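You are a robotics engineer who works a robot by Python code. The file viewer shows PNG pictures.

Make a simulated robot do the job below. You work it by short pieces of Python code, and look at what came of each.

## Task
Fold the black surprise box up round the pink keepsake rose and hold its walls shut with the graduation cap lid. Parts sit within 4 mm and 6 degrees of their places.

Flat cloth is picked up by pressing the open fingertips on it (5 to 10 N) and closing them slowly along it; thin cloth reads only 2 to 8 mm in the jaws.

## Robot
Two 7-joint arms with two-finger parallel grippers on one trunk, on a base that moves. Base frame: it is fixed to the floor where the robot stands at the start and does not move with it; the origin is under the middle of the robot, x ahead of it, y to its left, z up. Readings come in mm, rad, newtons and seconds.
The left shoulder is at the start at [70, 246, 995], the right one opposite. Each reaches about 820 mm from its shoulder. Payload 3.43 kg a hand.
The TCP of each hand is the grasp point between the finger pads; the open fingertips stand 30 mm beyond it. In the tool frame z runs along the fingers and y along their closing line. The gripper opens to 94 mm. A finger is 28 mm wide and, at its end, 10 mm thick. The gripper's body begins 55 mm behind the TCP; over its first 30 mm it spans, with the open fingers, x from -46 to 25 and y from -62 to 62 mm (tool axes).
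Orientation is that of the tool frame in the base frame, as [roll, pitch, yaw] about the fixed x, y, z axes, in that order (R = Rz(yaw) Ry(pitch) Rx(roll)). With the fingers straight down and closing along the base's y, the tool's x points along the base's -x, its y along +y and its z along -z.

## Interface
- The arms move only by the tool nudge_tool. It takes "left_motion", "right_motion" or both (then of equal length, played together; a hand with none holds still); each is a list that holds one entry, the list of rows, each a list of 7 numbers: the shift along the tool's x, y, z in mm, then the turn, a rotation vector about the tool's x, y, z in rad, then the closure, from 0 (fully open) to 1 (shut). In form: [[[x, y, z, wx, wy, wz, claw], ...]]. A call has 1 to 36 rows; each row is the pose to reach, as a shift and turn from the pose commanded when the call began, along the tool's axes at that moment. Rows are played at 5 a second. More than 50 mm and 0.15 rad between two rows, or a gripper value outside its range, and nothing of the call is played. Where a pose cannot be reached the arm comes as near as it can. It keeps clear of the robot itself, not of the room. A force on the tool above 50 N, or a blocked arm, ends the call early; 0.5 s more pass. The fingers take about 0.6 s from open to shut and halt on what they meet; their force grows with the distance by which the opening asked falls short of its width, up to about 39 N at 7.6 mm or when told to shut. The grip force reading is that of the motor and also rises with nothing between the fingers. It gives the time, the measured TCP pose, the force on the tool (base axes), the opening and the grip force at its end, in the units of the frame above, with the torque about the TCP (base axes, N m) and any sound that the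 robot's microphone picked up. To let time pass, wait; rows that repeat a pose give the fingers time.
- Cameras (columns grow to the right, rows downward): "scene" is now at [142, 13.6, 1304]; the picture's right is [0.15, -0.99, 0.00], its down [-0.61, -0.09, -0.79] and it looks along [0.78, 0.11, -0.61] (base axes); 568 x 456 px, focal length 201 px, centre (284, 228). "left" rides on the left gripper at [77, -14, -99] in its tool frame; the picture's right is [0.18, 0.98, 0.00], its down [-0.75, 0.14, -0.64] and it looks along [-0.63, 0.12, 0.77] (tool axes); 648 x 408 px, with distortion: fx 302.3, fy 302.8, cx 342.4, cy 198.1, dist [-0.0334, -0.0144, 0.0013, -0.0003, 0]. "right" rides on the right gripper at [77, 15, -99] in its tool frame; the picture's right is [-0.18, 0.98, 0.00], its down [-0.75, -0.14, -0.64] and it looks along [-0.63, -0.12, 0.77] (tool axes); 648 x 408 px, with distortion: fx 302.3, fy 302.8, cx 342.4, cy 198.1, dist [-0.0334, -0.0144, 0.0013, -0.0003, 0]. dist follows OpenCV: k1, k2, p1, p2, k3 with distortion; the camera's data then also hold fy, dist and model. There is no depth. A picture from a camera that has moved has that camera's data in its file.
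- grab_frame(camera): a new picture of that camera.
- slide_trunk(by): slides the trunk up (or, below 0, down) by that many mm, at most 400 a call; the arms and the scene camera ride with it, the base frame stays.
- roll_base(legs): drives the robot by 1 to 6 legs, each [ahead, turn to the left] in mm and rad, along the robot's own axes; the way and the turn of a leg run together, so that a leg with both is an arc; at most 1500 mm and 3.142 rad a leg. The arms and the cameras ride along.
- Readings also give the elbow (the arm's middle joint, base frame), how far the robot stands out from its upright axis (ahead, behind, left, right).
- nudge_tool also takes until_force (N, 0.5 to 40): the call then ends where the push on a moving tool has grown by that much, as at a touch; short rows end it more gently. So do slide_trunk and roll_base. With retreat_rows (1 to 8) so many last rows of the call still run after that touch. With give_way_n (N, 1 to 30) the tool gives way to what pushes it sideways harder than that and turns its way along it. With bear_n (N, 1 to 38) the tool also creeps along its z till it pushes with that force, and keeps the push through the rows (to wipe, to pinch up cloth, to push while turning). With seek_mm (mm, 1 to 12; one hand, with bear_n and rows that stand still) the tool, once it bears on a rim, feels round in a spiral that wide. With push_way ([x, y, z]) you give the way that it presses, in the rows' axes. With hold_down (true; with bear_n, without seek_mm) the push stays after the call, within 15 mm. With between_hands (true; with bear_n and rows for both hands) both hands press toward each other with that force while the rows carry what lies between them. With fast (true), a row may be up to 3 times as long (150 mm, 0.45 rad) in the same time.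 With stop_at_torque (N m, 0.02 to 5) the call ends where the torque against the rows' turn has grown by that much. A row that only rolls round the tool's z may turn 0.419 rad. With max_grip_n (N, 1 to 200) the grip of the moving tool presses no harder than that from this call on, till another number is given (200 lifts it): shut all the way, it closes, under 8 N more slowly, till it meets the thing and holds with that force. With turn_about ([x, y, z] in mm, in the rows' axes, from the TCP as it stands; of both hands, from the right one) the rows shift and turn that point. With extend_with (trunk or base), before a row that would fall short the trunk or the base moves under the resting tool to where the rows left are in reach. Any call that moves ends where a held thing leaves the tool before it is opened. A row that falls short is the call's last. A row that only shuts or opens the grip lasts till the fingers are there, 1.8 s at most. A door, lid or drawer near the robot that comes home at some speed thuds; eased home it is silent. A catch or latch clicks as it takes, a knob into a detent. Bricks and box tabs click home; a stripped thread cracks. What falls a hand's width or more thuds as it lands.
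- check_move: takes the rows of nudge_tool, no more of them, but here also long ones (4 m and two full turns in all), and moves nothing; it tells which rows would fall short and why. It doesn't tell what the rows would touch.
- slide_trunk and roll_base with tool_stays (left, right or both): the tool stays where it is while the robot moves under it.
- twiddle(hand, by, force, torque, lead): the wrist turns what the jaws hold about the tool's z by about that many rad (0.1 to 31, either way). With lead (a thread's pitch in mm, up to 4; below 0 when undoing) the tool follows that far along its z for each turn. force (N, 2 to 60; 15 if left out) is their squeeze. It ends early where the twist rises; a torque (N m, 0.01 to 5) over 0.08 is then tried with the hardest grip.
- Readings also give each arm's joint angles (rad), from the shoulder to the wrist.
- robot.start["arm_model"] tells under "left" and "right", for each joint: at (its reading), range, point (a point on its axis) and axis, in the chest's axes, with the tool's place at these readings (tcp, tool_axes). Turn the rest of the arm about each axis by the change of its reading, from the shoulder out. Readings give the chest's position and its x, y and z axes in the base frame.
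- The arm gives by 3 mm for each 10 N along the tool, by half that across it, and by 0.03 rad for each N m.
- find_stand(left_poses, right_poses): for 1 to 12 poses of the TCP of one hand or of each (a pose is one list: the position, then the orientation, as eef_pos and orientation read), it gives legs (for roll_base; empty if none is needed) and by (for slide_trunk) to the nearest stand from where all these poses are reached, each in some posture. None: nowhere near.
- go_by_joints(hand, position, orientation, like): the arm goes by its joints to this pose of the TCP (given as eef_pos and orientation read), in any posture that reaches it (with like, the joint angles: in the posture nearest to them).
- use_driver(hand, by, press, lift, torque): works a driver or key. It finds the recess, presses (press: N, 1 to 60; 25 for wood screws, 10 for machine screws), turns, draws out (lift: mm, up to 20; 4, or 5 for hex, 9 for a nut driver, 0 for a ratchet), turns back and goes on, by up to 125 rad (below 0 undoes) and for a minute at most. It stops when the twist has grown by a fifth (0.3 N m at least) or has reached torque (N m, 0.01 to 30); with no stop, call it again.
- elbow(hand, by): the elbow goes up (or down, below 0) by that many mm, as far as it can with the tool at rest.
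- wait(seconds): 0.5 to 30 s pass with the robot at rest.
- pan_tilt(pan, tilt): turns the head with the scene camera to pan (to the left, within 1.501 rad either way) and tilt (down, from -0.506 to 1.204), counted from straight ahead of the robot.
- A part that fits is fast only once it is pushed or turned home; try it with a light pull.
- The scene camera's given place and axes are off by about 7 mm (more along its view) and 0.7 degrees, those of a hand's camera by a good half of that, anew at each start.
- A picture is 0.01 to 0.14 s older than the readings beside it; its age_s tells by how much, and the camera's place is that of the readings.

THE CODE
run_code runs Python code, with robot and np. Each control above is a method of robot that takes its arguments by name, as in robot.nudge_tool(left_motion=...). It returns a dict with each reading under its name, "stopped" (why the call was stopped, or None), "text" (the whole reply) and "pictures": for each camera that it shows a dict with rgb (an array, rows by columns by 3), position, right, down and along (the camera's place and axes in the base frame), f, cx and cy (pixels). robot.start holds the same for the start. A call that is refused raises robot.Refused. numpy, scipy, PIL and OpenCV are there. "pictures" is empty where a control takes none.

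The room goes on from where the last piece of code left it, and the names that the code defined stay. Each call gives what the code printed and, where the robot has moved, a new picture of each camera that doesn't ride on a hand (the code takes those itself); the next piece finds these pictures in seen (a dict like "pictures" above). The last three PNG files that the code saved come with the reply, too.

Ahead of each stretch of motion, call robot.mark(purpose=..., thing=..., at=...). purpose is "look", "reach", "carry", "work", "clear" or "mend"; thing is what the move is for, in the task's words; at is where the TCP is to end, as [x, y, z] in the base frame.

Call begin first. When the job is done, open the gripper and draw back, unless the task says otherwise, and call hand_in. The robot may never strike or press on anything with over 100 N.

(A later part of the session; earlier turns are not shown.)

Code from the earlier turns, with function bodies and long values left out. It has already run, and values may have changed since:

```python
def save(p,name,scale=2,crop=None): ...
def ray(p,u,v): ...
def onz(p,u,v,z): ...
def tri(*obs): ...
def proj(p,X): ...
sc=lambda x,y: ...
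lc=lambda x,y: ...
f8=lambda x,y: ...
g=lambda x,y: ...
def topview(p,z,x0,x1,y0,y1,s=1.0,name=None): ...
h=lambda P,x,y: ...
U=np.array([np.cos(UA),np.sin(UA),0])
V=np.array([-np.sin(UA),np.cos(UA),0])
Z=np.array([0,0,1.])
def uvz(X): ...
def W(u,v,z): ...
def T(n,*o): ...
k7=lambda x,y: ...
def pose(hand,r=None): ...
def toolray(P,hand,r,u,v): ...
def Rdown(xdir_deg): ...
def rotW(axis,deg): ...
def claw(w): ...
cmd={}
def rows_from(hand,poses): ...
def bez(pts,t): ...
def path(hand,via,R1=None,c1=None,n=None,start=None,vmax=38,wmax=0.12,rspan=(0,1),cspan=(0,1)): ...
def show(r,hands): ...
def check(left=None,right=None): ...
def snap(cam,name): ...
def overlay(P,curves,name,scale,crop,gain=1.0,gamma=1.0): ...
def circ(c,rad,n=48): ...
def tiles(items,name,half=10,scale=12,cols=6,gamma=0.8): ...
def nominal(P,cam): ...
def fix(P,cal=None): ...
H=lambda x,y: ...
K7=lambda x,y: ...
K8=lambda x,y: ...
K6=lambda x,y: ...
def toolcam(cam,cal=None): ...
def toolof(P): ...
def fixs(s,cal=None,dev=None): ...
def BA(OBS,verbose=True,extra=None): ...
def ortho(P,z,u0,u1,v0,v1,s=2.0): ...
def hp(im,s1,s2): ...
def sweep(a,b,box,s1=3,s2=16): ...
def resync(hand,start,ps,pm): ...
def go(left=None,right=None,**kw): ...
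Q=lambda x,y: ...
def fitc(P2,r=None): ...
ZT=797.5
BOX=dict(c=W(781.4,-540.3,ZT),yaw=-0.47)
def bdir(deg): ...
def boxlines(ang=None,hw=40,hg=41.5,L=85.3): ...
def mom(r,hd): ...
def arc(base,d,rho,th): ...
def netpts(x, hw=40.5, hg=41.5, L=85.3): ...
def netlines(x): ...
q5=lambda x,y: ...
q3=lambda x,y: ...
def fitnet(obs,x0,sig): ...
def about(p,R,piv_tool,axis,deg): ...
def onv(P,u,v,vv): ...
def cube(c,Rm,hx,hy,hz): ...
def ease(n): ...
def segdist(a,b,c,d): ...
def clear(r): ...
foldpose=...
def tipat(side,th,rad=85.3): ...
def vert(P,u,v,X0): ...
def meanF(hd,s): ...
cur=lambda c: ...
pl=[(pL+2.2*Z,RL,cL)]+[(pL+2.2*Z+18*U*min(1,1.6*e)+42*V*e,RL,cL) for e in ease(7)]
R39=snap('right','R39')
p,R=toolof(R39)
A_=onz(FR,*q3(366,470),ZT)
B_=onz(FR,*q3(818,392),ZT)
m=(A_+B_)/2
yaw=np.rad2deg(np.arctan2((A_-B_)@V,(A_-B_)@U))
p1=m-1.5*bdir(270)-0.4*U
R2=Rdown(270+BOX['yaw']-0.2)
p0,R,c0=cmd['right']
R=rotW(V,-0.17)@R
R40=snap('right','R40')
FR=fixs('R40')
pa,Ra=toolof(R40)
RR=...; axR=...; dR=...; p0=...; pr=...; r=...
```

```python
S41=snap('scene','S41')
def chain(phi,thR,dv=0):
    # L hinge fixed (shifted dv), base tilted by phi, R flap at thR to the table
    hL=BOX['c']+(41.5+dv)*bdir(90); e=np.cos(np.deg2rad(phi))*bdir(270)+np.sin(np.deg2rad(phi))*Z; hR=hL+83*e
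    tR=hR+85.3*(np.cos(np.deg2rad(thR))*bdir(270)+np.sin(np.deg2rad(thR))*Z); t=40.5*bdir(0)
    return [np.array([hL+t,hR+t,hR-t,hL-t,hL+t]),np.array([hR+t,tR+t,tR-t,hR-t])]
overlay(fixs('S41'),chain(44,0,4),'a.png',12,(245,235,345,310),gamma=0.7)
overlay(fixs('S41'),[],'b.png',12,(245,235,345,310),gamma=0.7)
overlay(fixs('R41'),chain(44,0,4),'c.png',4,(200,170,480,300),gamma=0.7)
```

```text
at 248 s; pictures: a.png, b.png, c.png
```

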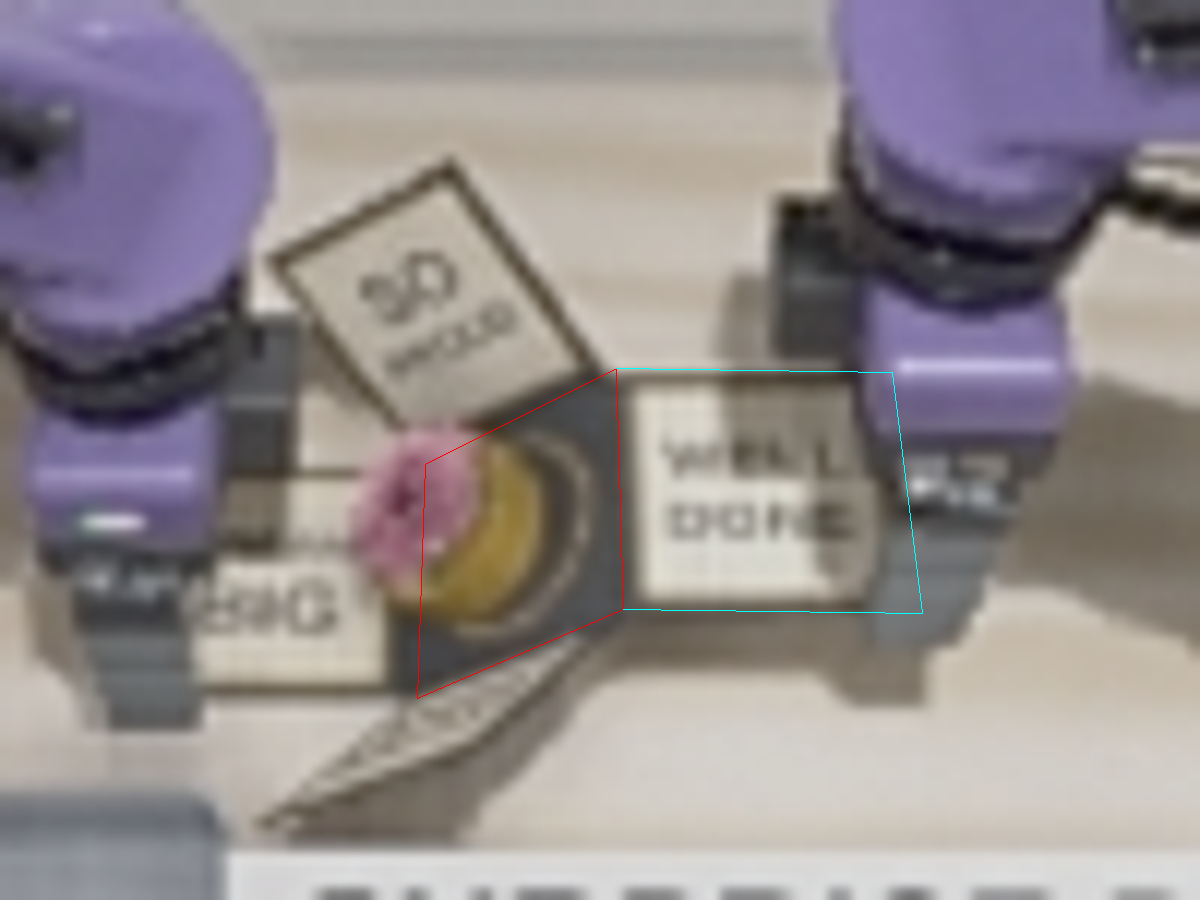

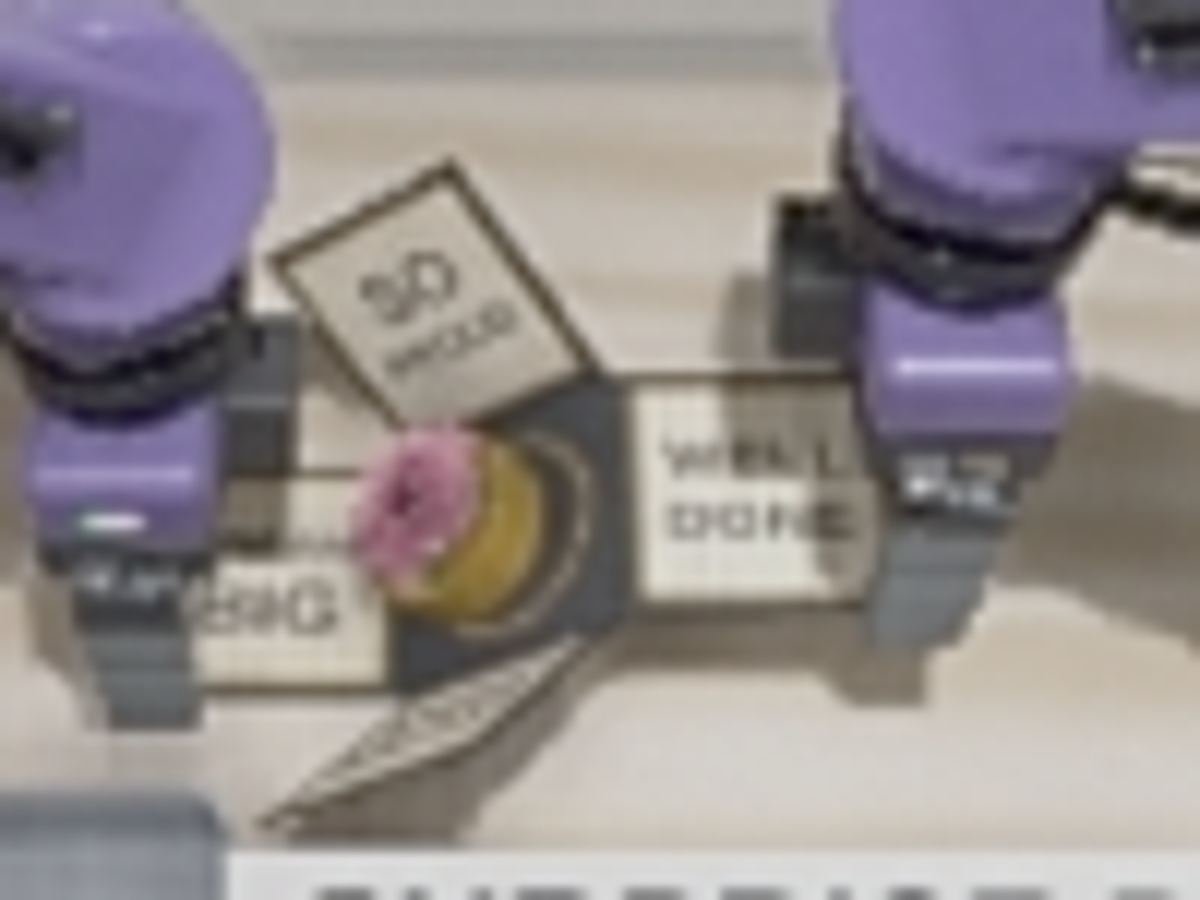

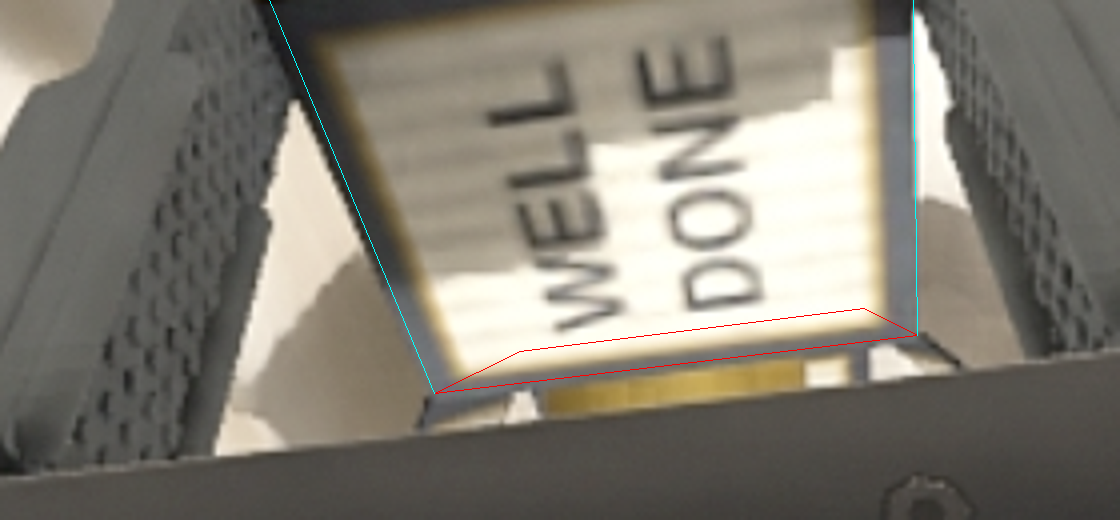

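```python
p0,R,c0=cmd['right']
tip0=p0+R@np.array([1.5,0,32.3])
def tipchain(phi,th): 
    a,b=np.deg2rad(phi),np.deg2rad(th); return 83*(np.cos(a)*dR+np.sin(a)*Z)+85.3*(np.cos(b)*dR+np.sin(b)*Z)
phi0=np.rad2deg(np.arcsin((p0[2]-829.6)/83)); hL=tip0-tipchain(phi0,0); print(phi0,uvz(hL))
pr=[]
for e in ease(10):
    R2=rotW(axR,30*e)@RR; q=hL+tipchain(phi0*(1-e),30*e); pr.append((q-R2@np.array([1.5,0,32.3]),R2,c0))
print([uvz(q[0]).tolist() for q in pr],check(right=pr))
robot.mark(purpose="mend",thing="right wall of the black surprise box",at=list(pr[-1][0]))
r=go(right=pr,max_grip_n=8); print(mom(r,'right'),r['left_contact_force'],r['left_grip_width'])
BOX['c']=hL+41.5*dR; BOX['c'][2]=ZT; print(uvz(BOX['c']))
R42=snap('right','R42'); L42=snap('left','L42'); S42=snap('scene','S42')
bl=boxlines(dict(N=45,F=63.5,R=30),40.5)
overlay(fixs('R42'),bl,'a.png',3,(150,0,550,300),gamma=0.8); overlay(fixs('L42'),bl,'b.png',2,(0,0,648,408),gamma=0.8); overlay(fixs('S42'),bl,'c.png',12,(245,235,345,310),gamma=0.7)
```

```text
43.70297898538496 [ 772.  -446.   797.3]
[[768.4, -591.2, 886.8], [768.3, -593.0, 886.3], [768.3, -594.6, 885.2], [768.3, -595.5, 883.5], [768.3, -595.5, 881.1], [768.3, -594.5, 878.1], [768.3, -592.5, 874.9], [768.4, -589.9, 871.8], [768.5, -587.3, 869.1], [768.5, -585.4, 867.2]] every row is in reach
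right uvz [ 767.6 -586.2  867. ] err [-1.  -0.9 -0.2] rot err [-0.18  0.02 -0.24] F [ 0.2 -0.9 -0.3] w 80.7 gf 7.8 elb [ 610.9 -696.9 1244.8] q [1.826, 0.056, 0.721, 1.4, -0.853, -1.574, 0.07]
stopped None ["right joints allow a turn about the tool's z of: [2.793, -3.316]"] chest z 1191.2 t 250.3
[ -70.1  -48.8 -260. ] [-2.0, 0.4, 3.2] 80.7
[ 771.  -487.5  797.5]
at 250 s; pictures: scene, a.png, b.png, c.png
```

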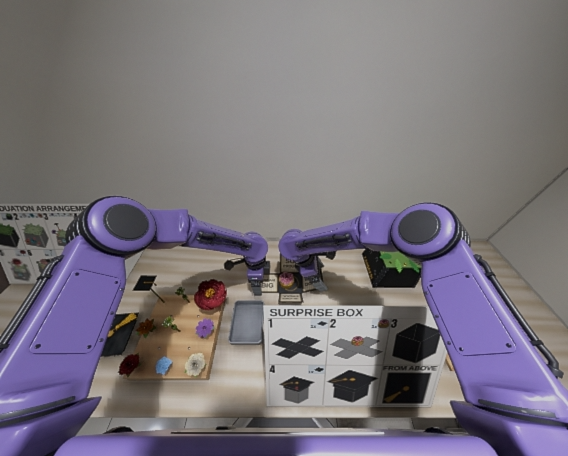

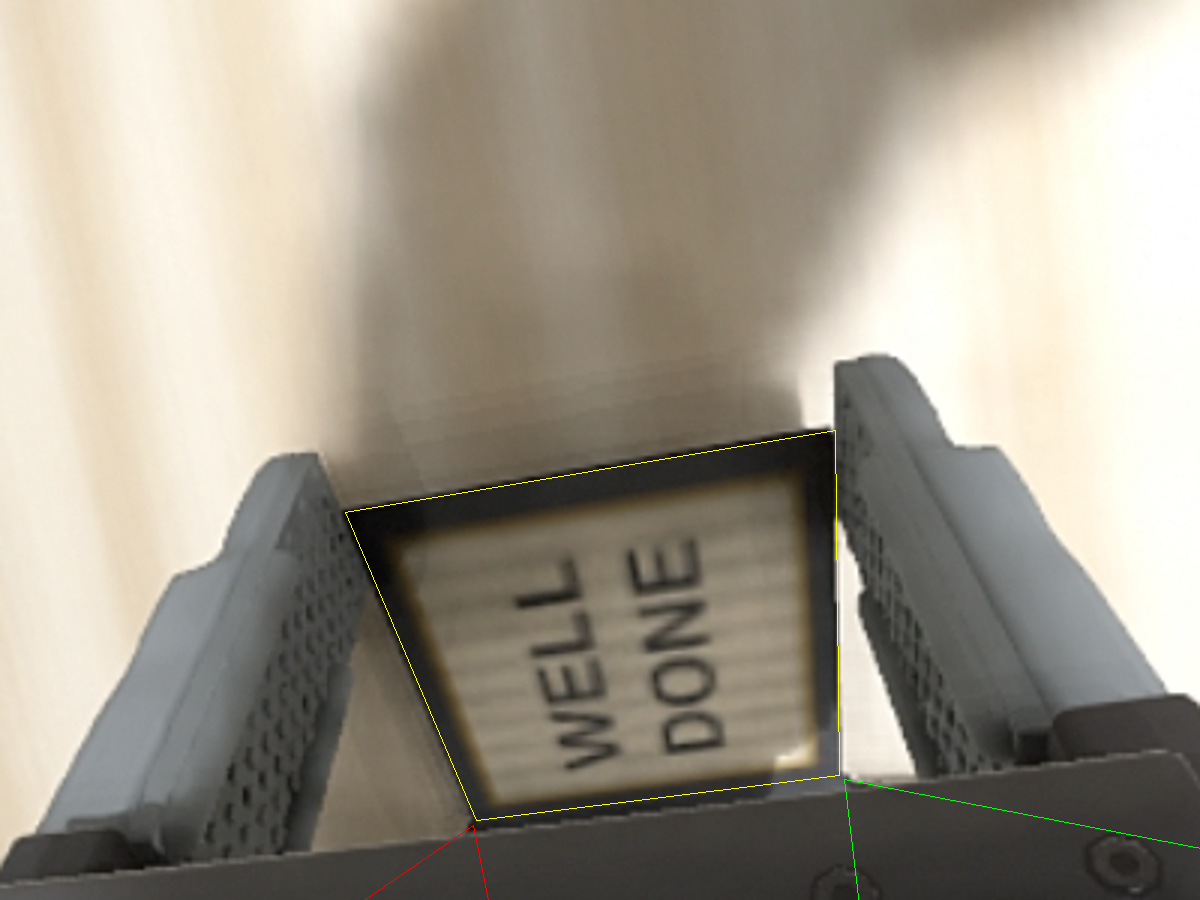

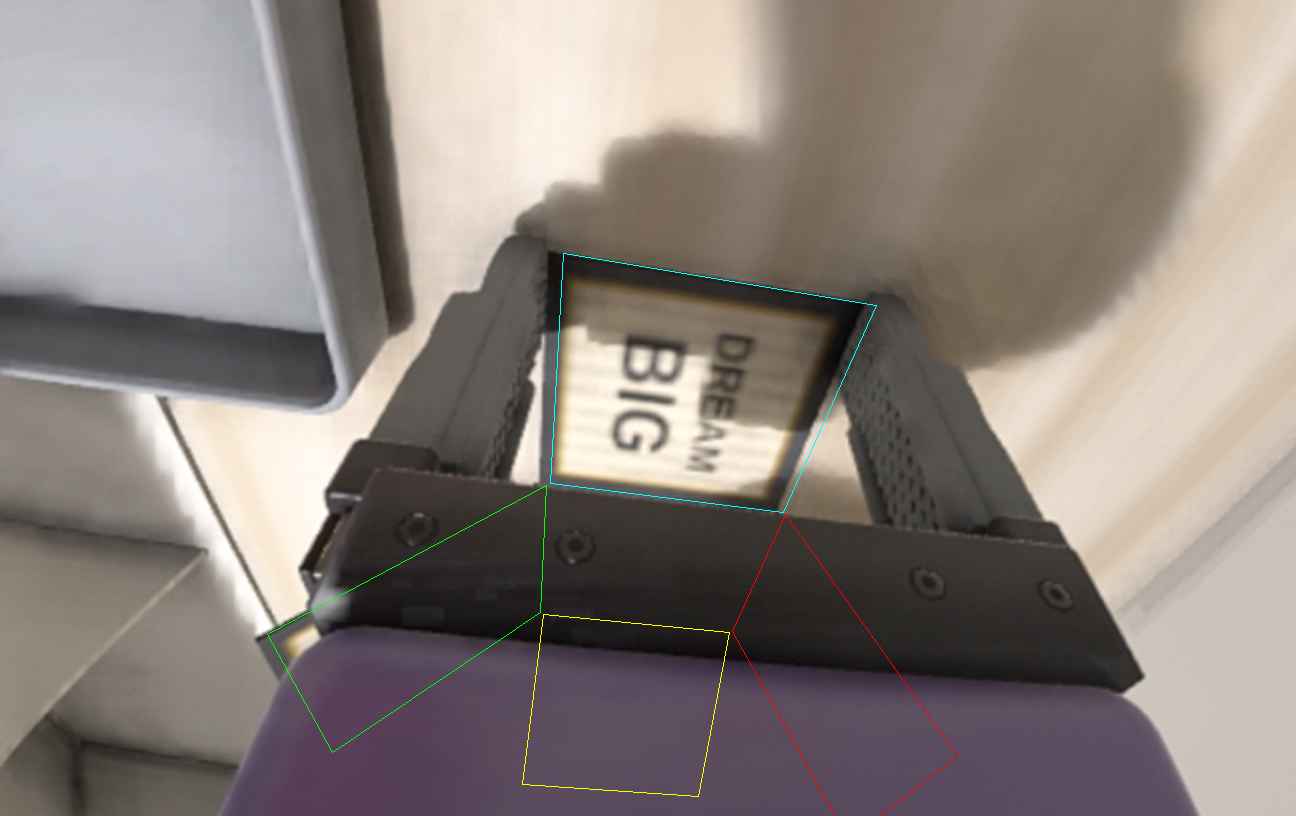

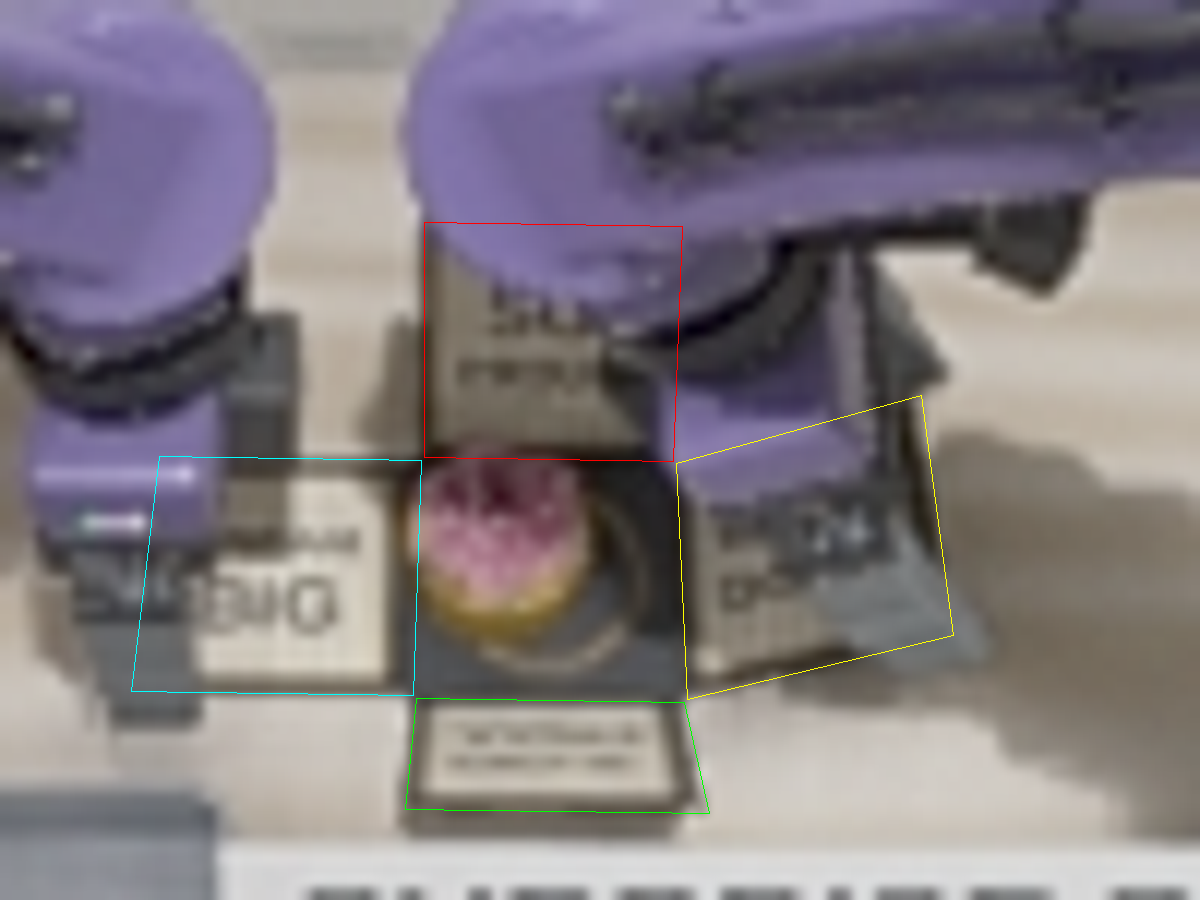

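```python
hR=hL+83*dR
def poseR(th,s,tl,tipt=(1.5,0,32.3)):
    a=np.deg2rad(th); R2=rotW(axR,tl)@RR; q=hR+(85.3-s)*(np.cos(a)*dR+np.sin(a)*Z); return (q-R2@np.array(tipt),R2,claw(77))
pr=[poseR(*a) for a in ((33,.3,29),(38,.8,27),(44,1.6,24),(51,2.8,20),(58,4.3,16),(65,5.8,12),(72,7.3,9))]
print(check(right=pr))
robot.mark(purpose="work",thing="right wall of the black surprise box",at=list(poseR(122,7,0)[0]))
r=go(right=pr,max_grip_n=4); print(mom(r,'right'),r['left_contact_force'],r['left_grip_width'])
R43=snap('right','R43'); L43=snap('left','L43'); S43=snap('scene','S43')
bl=boxlines(dict(N=45,F=63.5,R=72),40.5)
overlay(fixs('R43'),bl,'a.png',3,(150,0,550,300),gamma=0.8); overlay(fixs('L43'),bl,'b.png',2,(0,0,648,408),gamma=0.8); overlay(fixs('S43'),bl,'c.png',12,(245,235,345,310),gamma=0.7)
```

```text
every row is in reach
right uvz [ 770.3 -544.5  904.3] err [0.9 2.  1.1] rot err [-0.17 -0.05  0.65] F [-1.9 -1.7  3.2] w 81.1 gf 5.3 elb [ 602.4 -756.8 1258. ] q [1.864, 0.267, 0.904, 1.536, -0.909, -1.374, -0.066]
stopped None ["right joints allow a turn about the tool's z of: [3.665, -3.142]"] chest z 1193.5 t 252.3
[-81.5 -65.3  60. ] [-0.2, 1.8, 6.3] 80.7
at 252 s; pictures: scene, a.png, b.png, c.png
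```

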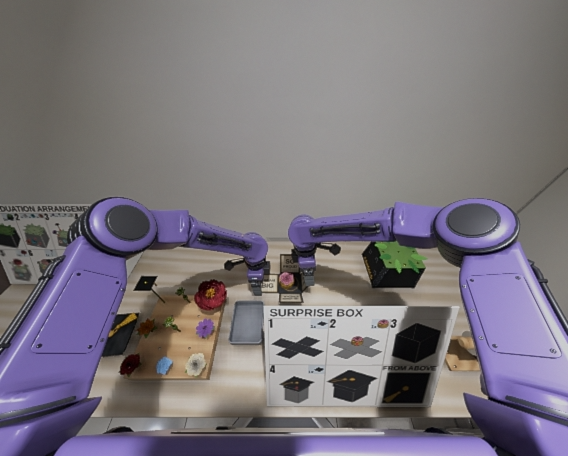

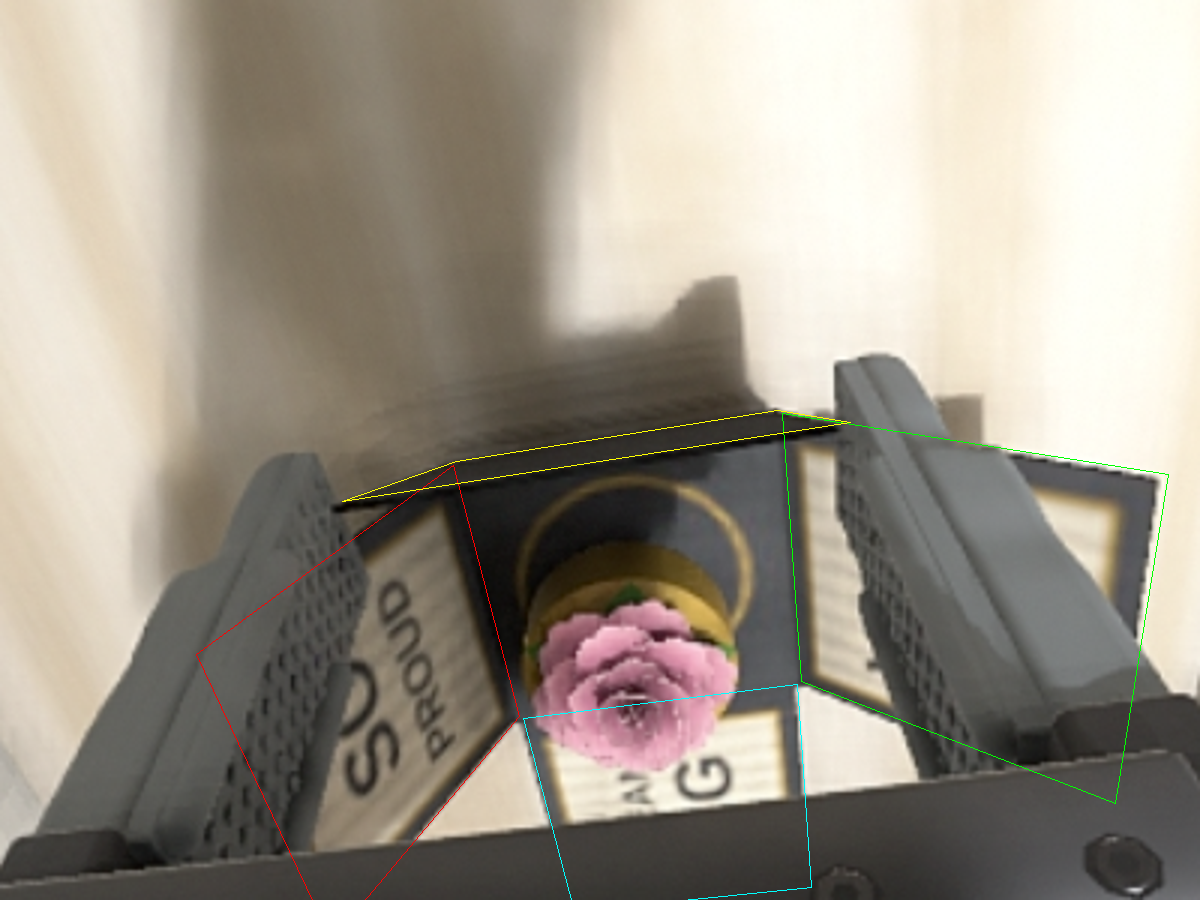

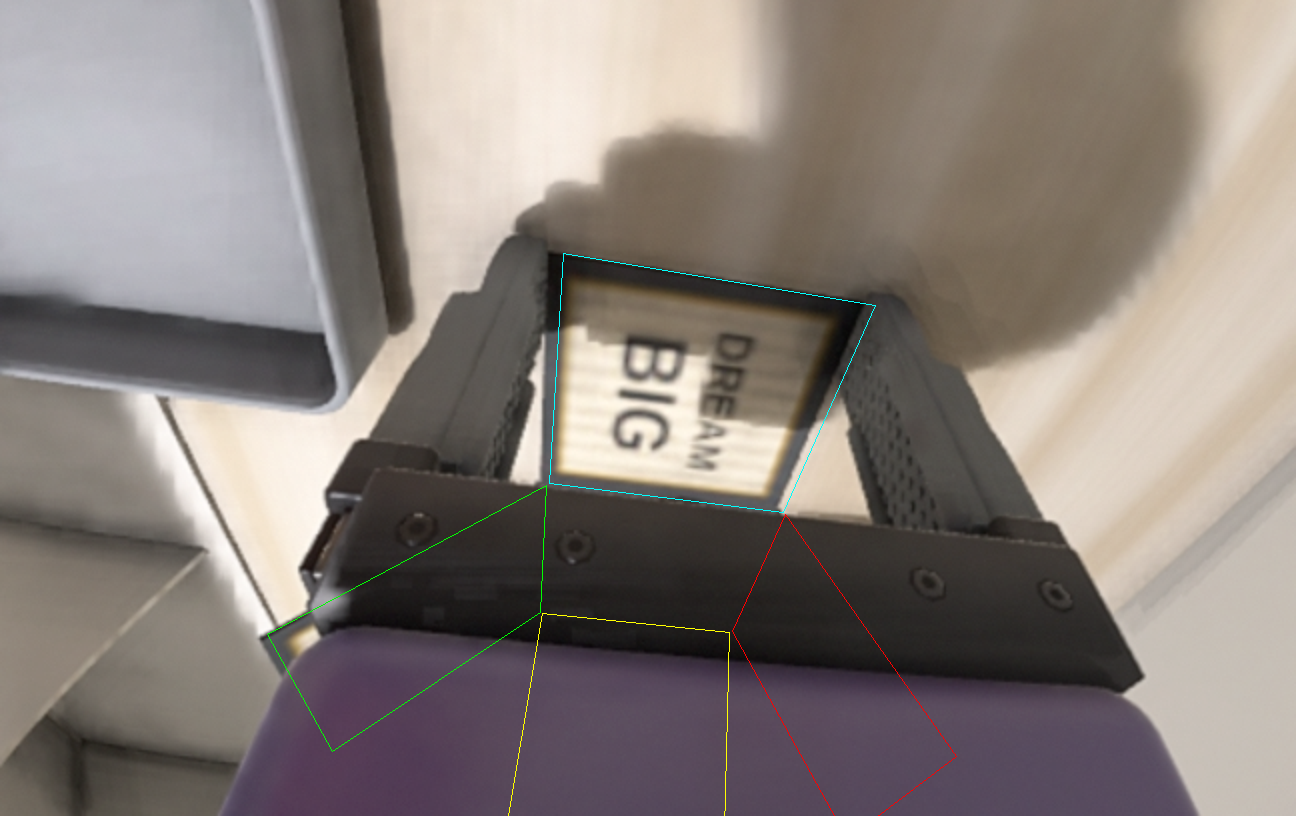

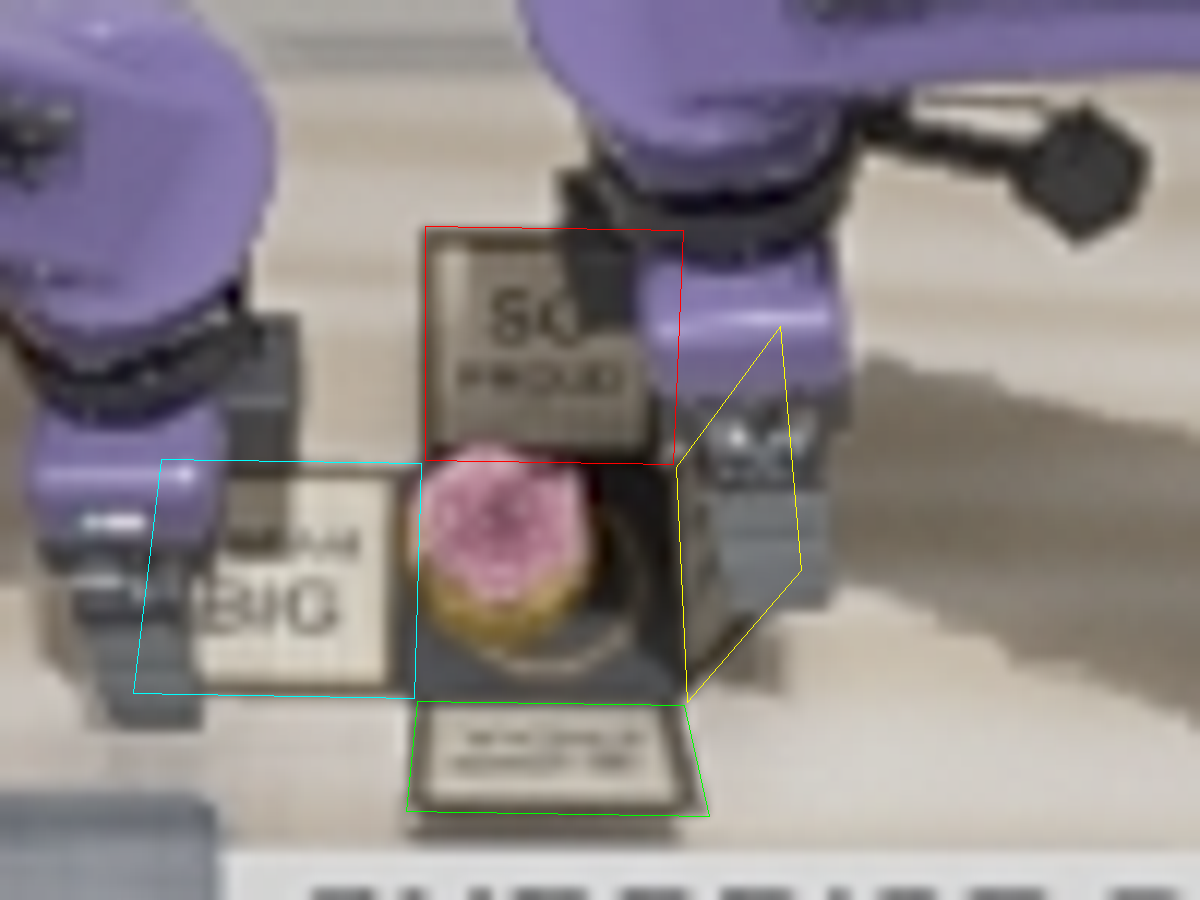

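```python
TT=(4,0,27.5)
print(uvz(cmd['right'][0]),uvz(poseR(72,1.3,9,TT)[0]))
pr=[poseR(th,1.0,tl,TT) for th,tl in ((78,7),(86,4),(95,0),(104,-4),(112,-8),(117,-11),(120,-12))]
print(check(right=pr))
r=go(right=pr); print(mom(r,'right'),r['left_contact_force'],r['left_grip_width'])
R44=snap('right','R44')
pr=[poseR(th,1.0,tl,TT) for th,tl in ((117,-12),(109,-13),(99,-14),(88,-15),(78,-16),(72,-17),(70,-17))]
r=go(right=pr); print(mom(r,'right'),r['left_contact_force'],r['left_grip_width'])
R45=snap('right','R45'); L45=snap('left','L45')
overlay(fixs('R44'),boxlines(dict(N=45,F=63.5,R=120),40.5),'a.png',3,(150,0,550,300),gamma=0.8)
overlay(fixs('R45'),boxlines(dict(N=45,F=63.5,R=70),40.5),'b.png',3,(150,0,550,300),gamma=0.8)
overlay(fixs('L45'),boxlines(dict(N=45,F=63.5,R=70),40.5),'c.png',3,(150,0,550,300),gamma=0.8)
```

```text
[ 769.4 -546.5  903.2] [ 769.5 -546.6  903.7]
every row is in reach
right uvz [ 769.5 -488.5  898.6] err [-1.3  0.1  0.6] rot err [-0.11  0.12  0.35] F [-0.2 -0.2  1.3] w 81.0 gf 4.5 elb [ 601.  -780.1 1225.8] q [1.749, 0.368, 1.038, 1.55, -0.963, -1.089, -0.234]
stopped None ["right joints allow a turn about the tool's z of: [2.443, -2.967]"] chest z 1192.7 t 254.5
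[ 74.4 143.1 -10. ] [-1.0, -0.5, 4.6] 80.7
right uvz [ 769.7 -562.9  903.4] err [ 0.6 -0.9 -0.6] rot err [-0.12  0.21  0.22] F [-0.4  0.1 -0.2] w 81.0 gf 4.1 elb [ 568.9 -852.4 1221.9] q [1.752, 0.634, 1.04, 1.676, -0.967, -1.052, -0.407]
stopped None ["right joints allow a turn about the tool's z of: [4.712, -2.793]"] chest z 1192.0 t 256.6
[ 27.2 -30.9   0. ] [-0.4, -0.8, 4.3] 80.7
at 257 s; pictures: scene, a.png, b.png, c.png
```

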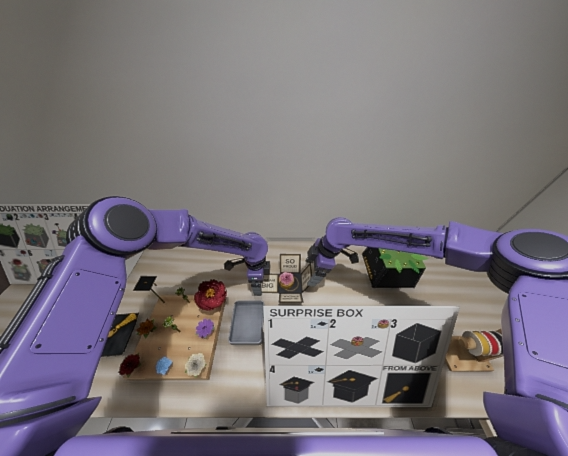

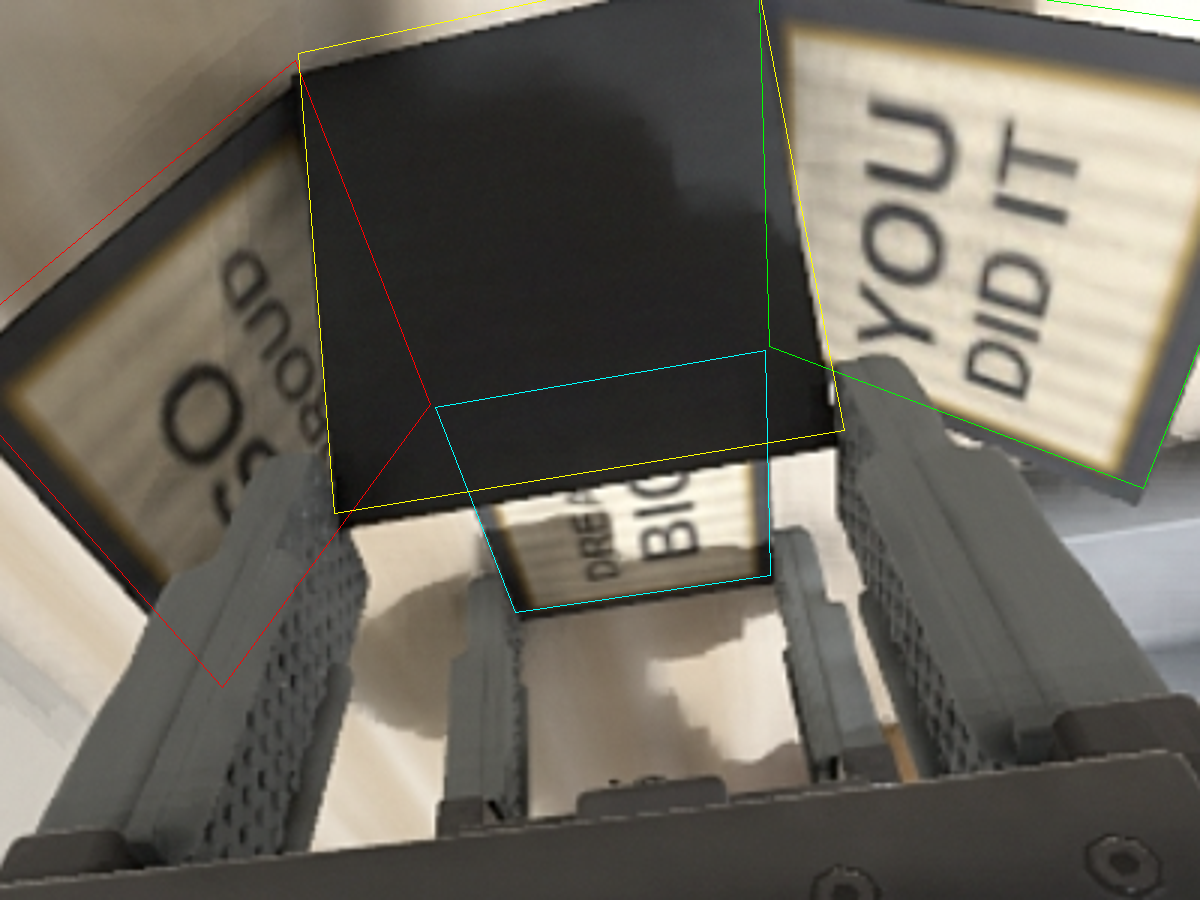

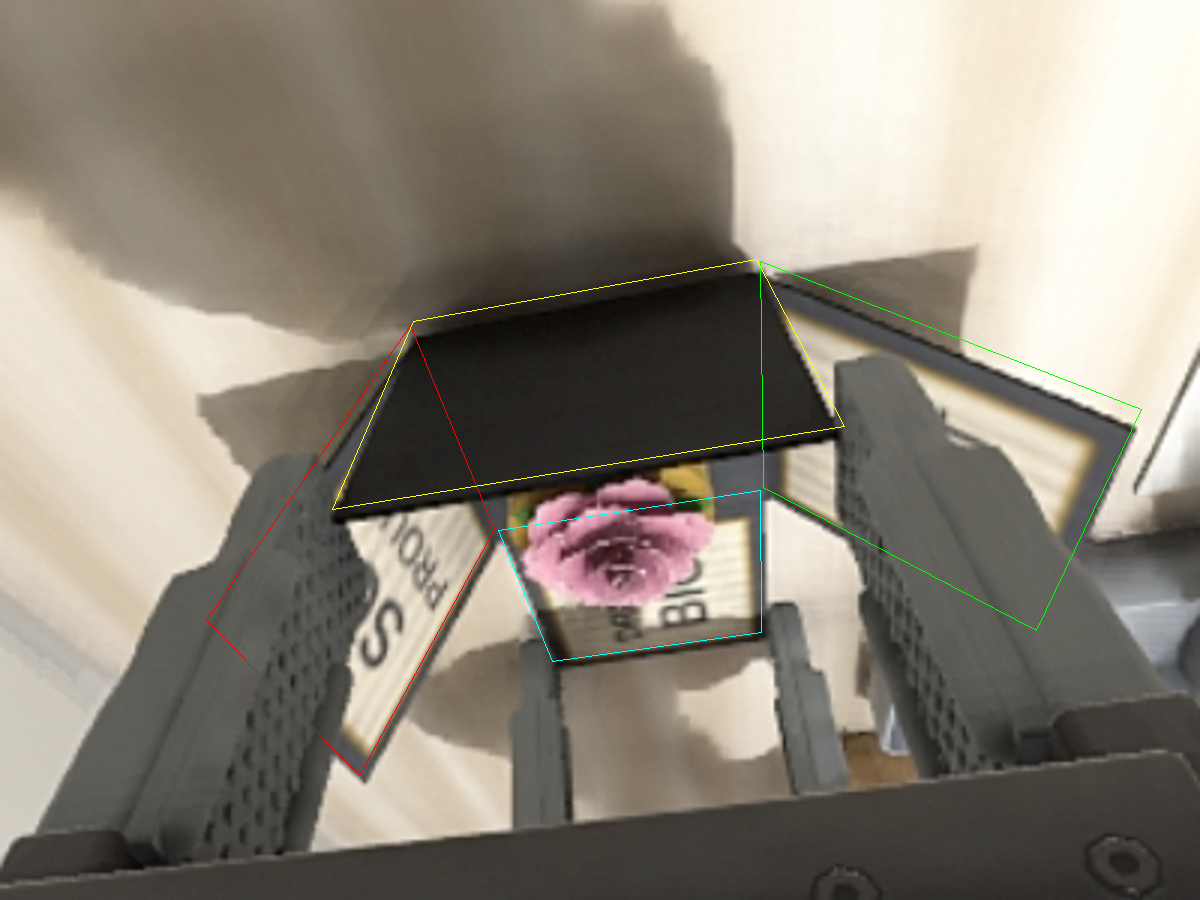

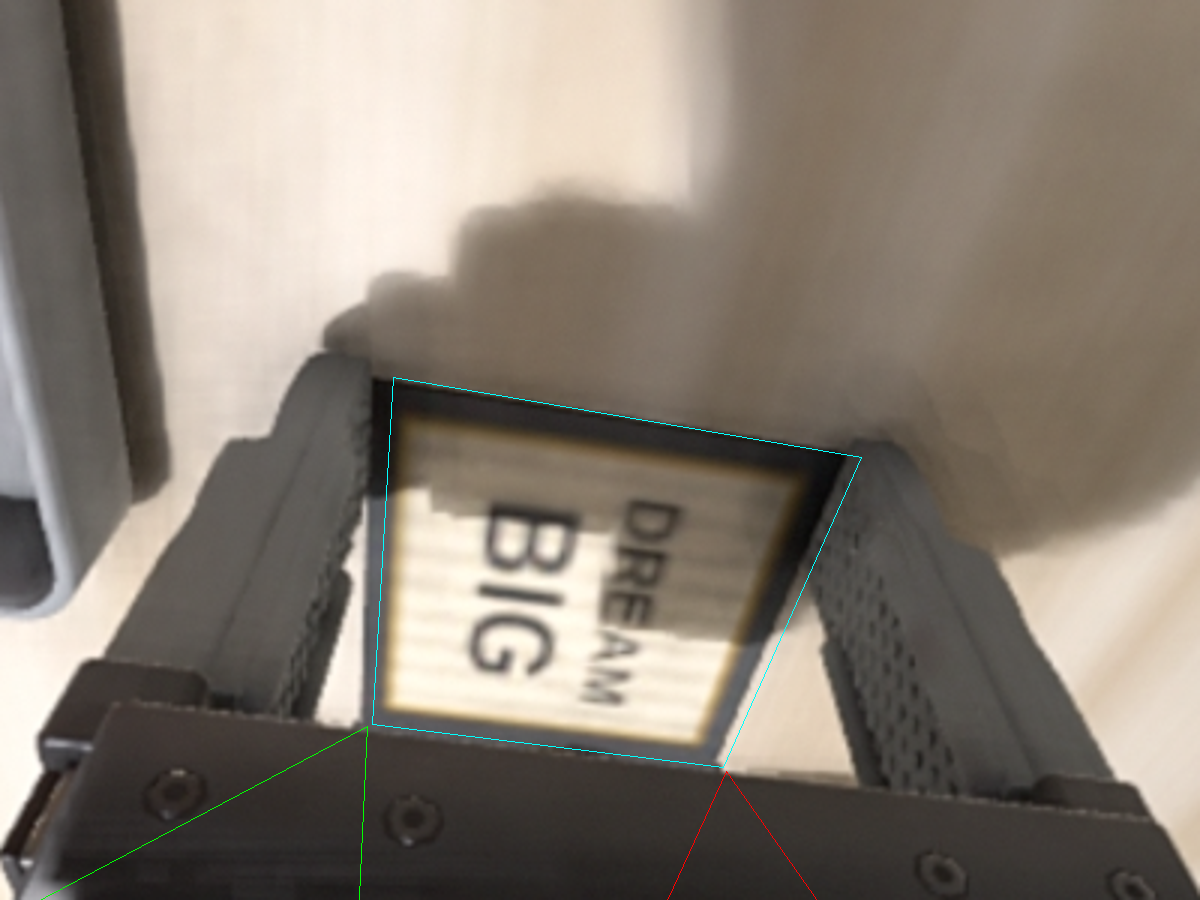

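```python
FL=fixs('L45'); p,R=toolof(L45)
def ontool(cam,u,v,axis,val):
    o,d=ray(toolcam(cam),u,v); return o+d*(val-o[axis])/d[axis]
print(ontool('left',*q3(372,376),2,32.3).round(1),ontool('left',*q3(846,452),2,32.3).round(1),uvz(p),uvz(pose('left')[0]))
BOX['yaw']=-0.8; BOX['c']=W(769.5,-487.3,ZT)
pL,RL,cL=cmd['left']; dL=bdir(90); axL=np.cross(dL,Z)
TL=np.array([9.,0,32.3]); pL0=pL.copy(); pL0[2]=829.6
hLL=pL0+RL@TL-85.3*dL; print(uvz(hLL))
def poseL(th,s,tl,tipt=TL,c=cL):
    a=np.deg2rad(th); R2=rotW(axL,tl)@RL; q=hLL+(85.3-s)*(np.cos(a)*dL+np.sin(a)*Z); return (q-R2@np.array(tipt),R2,c)
pl=[poseL(th,0,th) for th in (0.5,3,8,14,20,26,30)]
print(check(left=pl))
robot.mark(purpose="work",thing="left wall of the black surprise box",at=list(poseL(115,6,5)[0]))
r=go(left=pl,max_grip_n=9); print(mom(r,'left'),r['right_contact_force'],r['right_grip_width'])
R46=snap('right','R46'); L46=snap('left','L46')
overlay(fixs('R46'),boxlines(dict(N=45,F=63.5,R=70,L=30),40.5),'b.png',3,(150,0,550,300),gamma=0.8)
overlay(fixs('L46'),boxlines(dict(N=45,F=63.5,R=70,L=30),40.5),'c.png',3,(150,0,550,300),gamma=0.8)
```

```text
[  9.1 -40.2  32.3] [ 9.  41.2 32.3] [ 770.1 -369.7  829.8] [ 770.7 -368.5  830.4]
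[ 768.7 -445.8  797.3]
every row is in reach
left uvz [ 770.3 -394.7  863.2] err [ 0.8  1.1 -0.2] rot err [-0.29  0.15  0.32] F [ 0.5 -0.6  0.7] w 80.7 gf 10.7 elb [ 600.9 -301.7 1245.9] q [1.852, -0.269, 0.538, 1.19, -0.55, -1.47, -0.072]
stopped None ["left joints allow a turn about the tool's z of: [3.316, -0.873]"] chest z 1194.8 t 258.4
[-20.2 -46.8   0. ] [0.8, 0.1, 1.7] 81.0
at 258 s; pictures: scene, b.png, c.png
```

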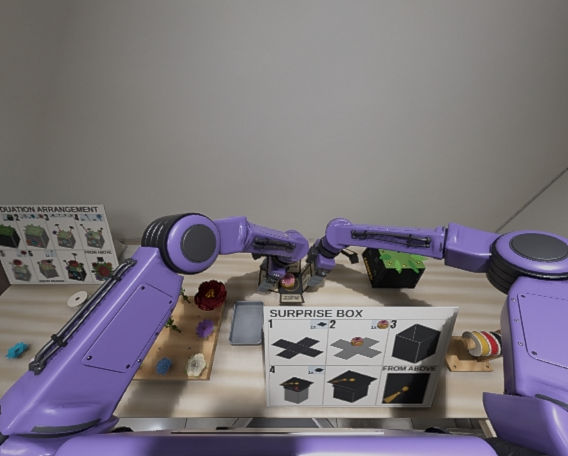

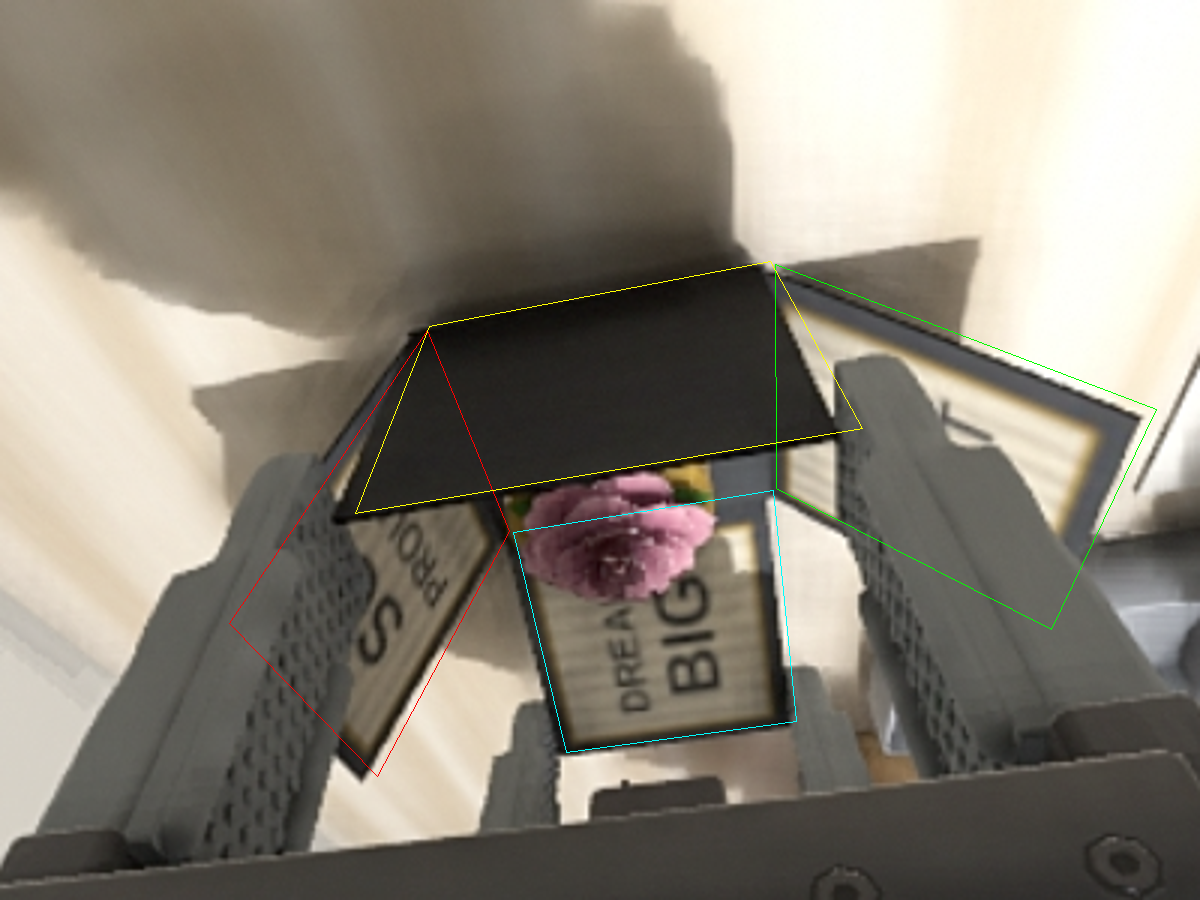

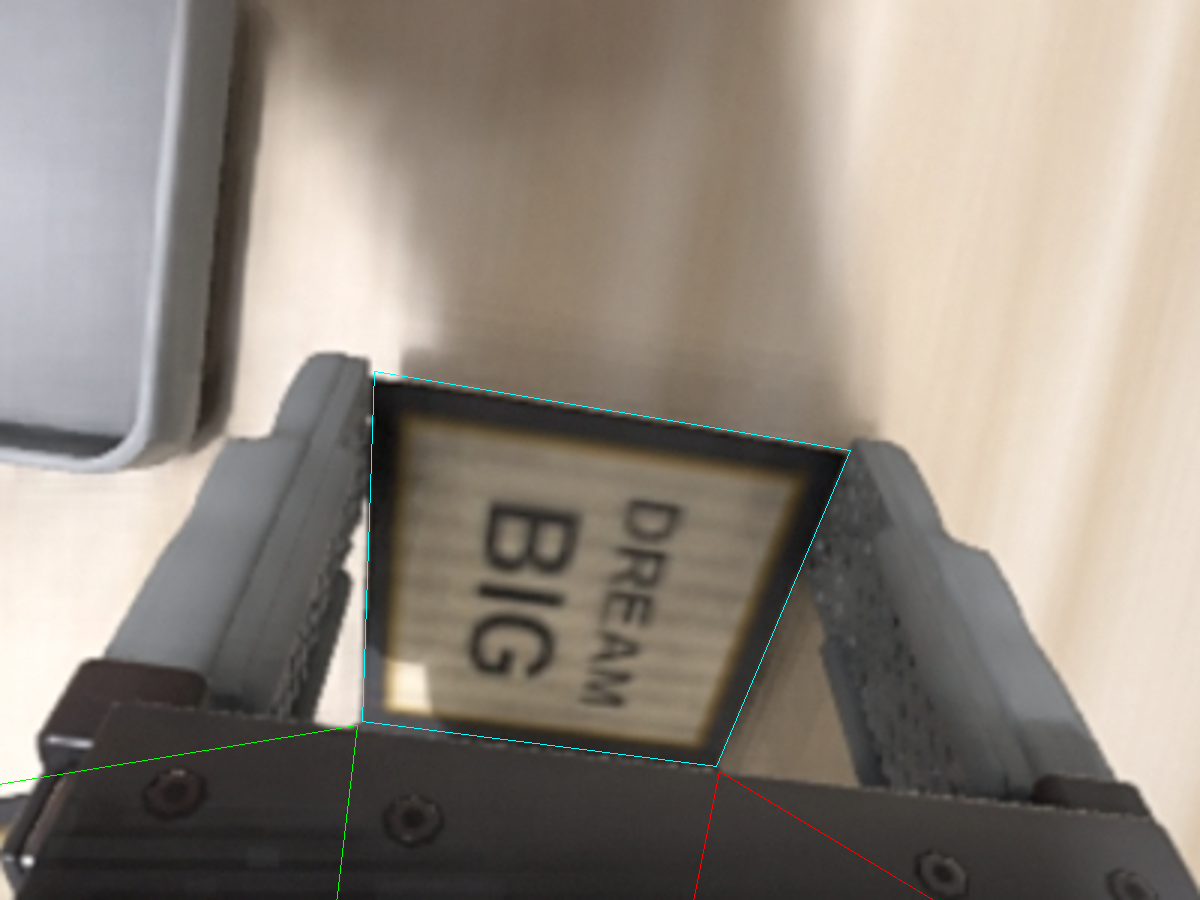

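```python
pl=[poseL(*a) for a in ((33,.2,29),(39,.5,27),(47,.9,24),(56,1.4,20),(65,2.1,15),(74,3.4,10),(81,5.2,7),(85,7,5))]
print(check(left=pl))
r=go(left=pl,max_grip_n=4); print(mom(r,'left'),r['right_contact_force'],r['right_grip_width'])
R47=snap('right','R47'); L47=snap('left','L47')
overlay(fixs('R47'),boxlines(dict(N=45,F=63.5,R=70,L=85),40.5),'b.png',3,(150,0,550,300),gamma=0.8)
overlay(fixs('L47'),boxlines(dict(N=45,F=63.5,R=70,L=85),40.5),'c.png',3,(150,0,550,300),gamma=0.8)
```

```text
every row is in reach
left uvz [ 770.4 -450.1  910.4] err [1.7 0.7 3.7] rot err [-0.3  -0.32  0.06] F [0.3 2.2 6.7] w 81.1 gf 6.0 elb [ 605.9 -237.8 1280.7] q [1.946, -0.024, 0.78, 1.374, -0.644, -1.201, -0.194]
stopped None ["left joints allow a turn about the tool's z of: [3.142, -2.094]"] chest z 1193.6 t 260.4
[130.9  31.2  10. ] [-0.1, -0.4, 1.8] 81.0
at 260 s; pictures: scene, b.png, c.png
```

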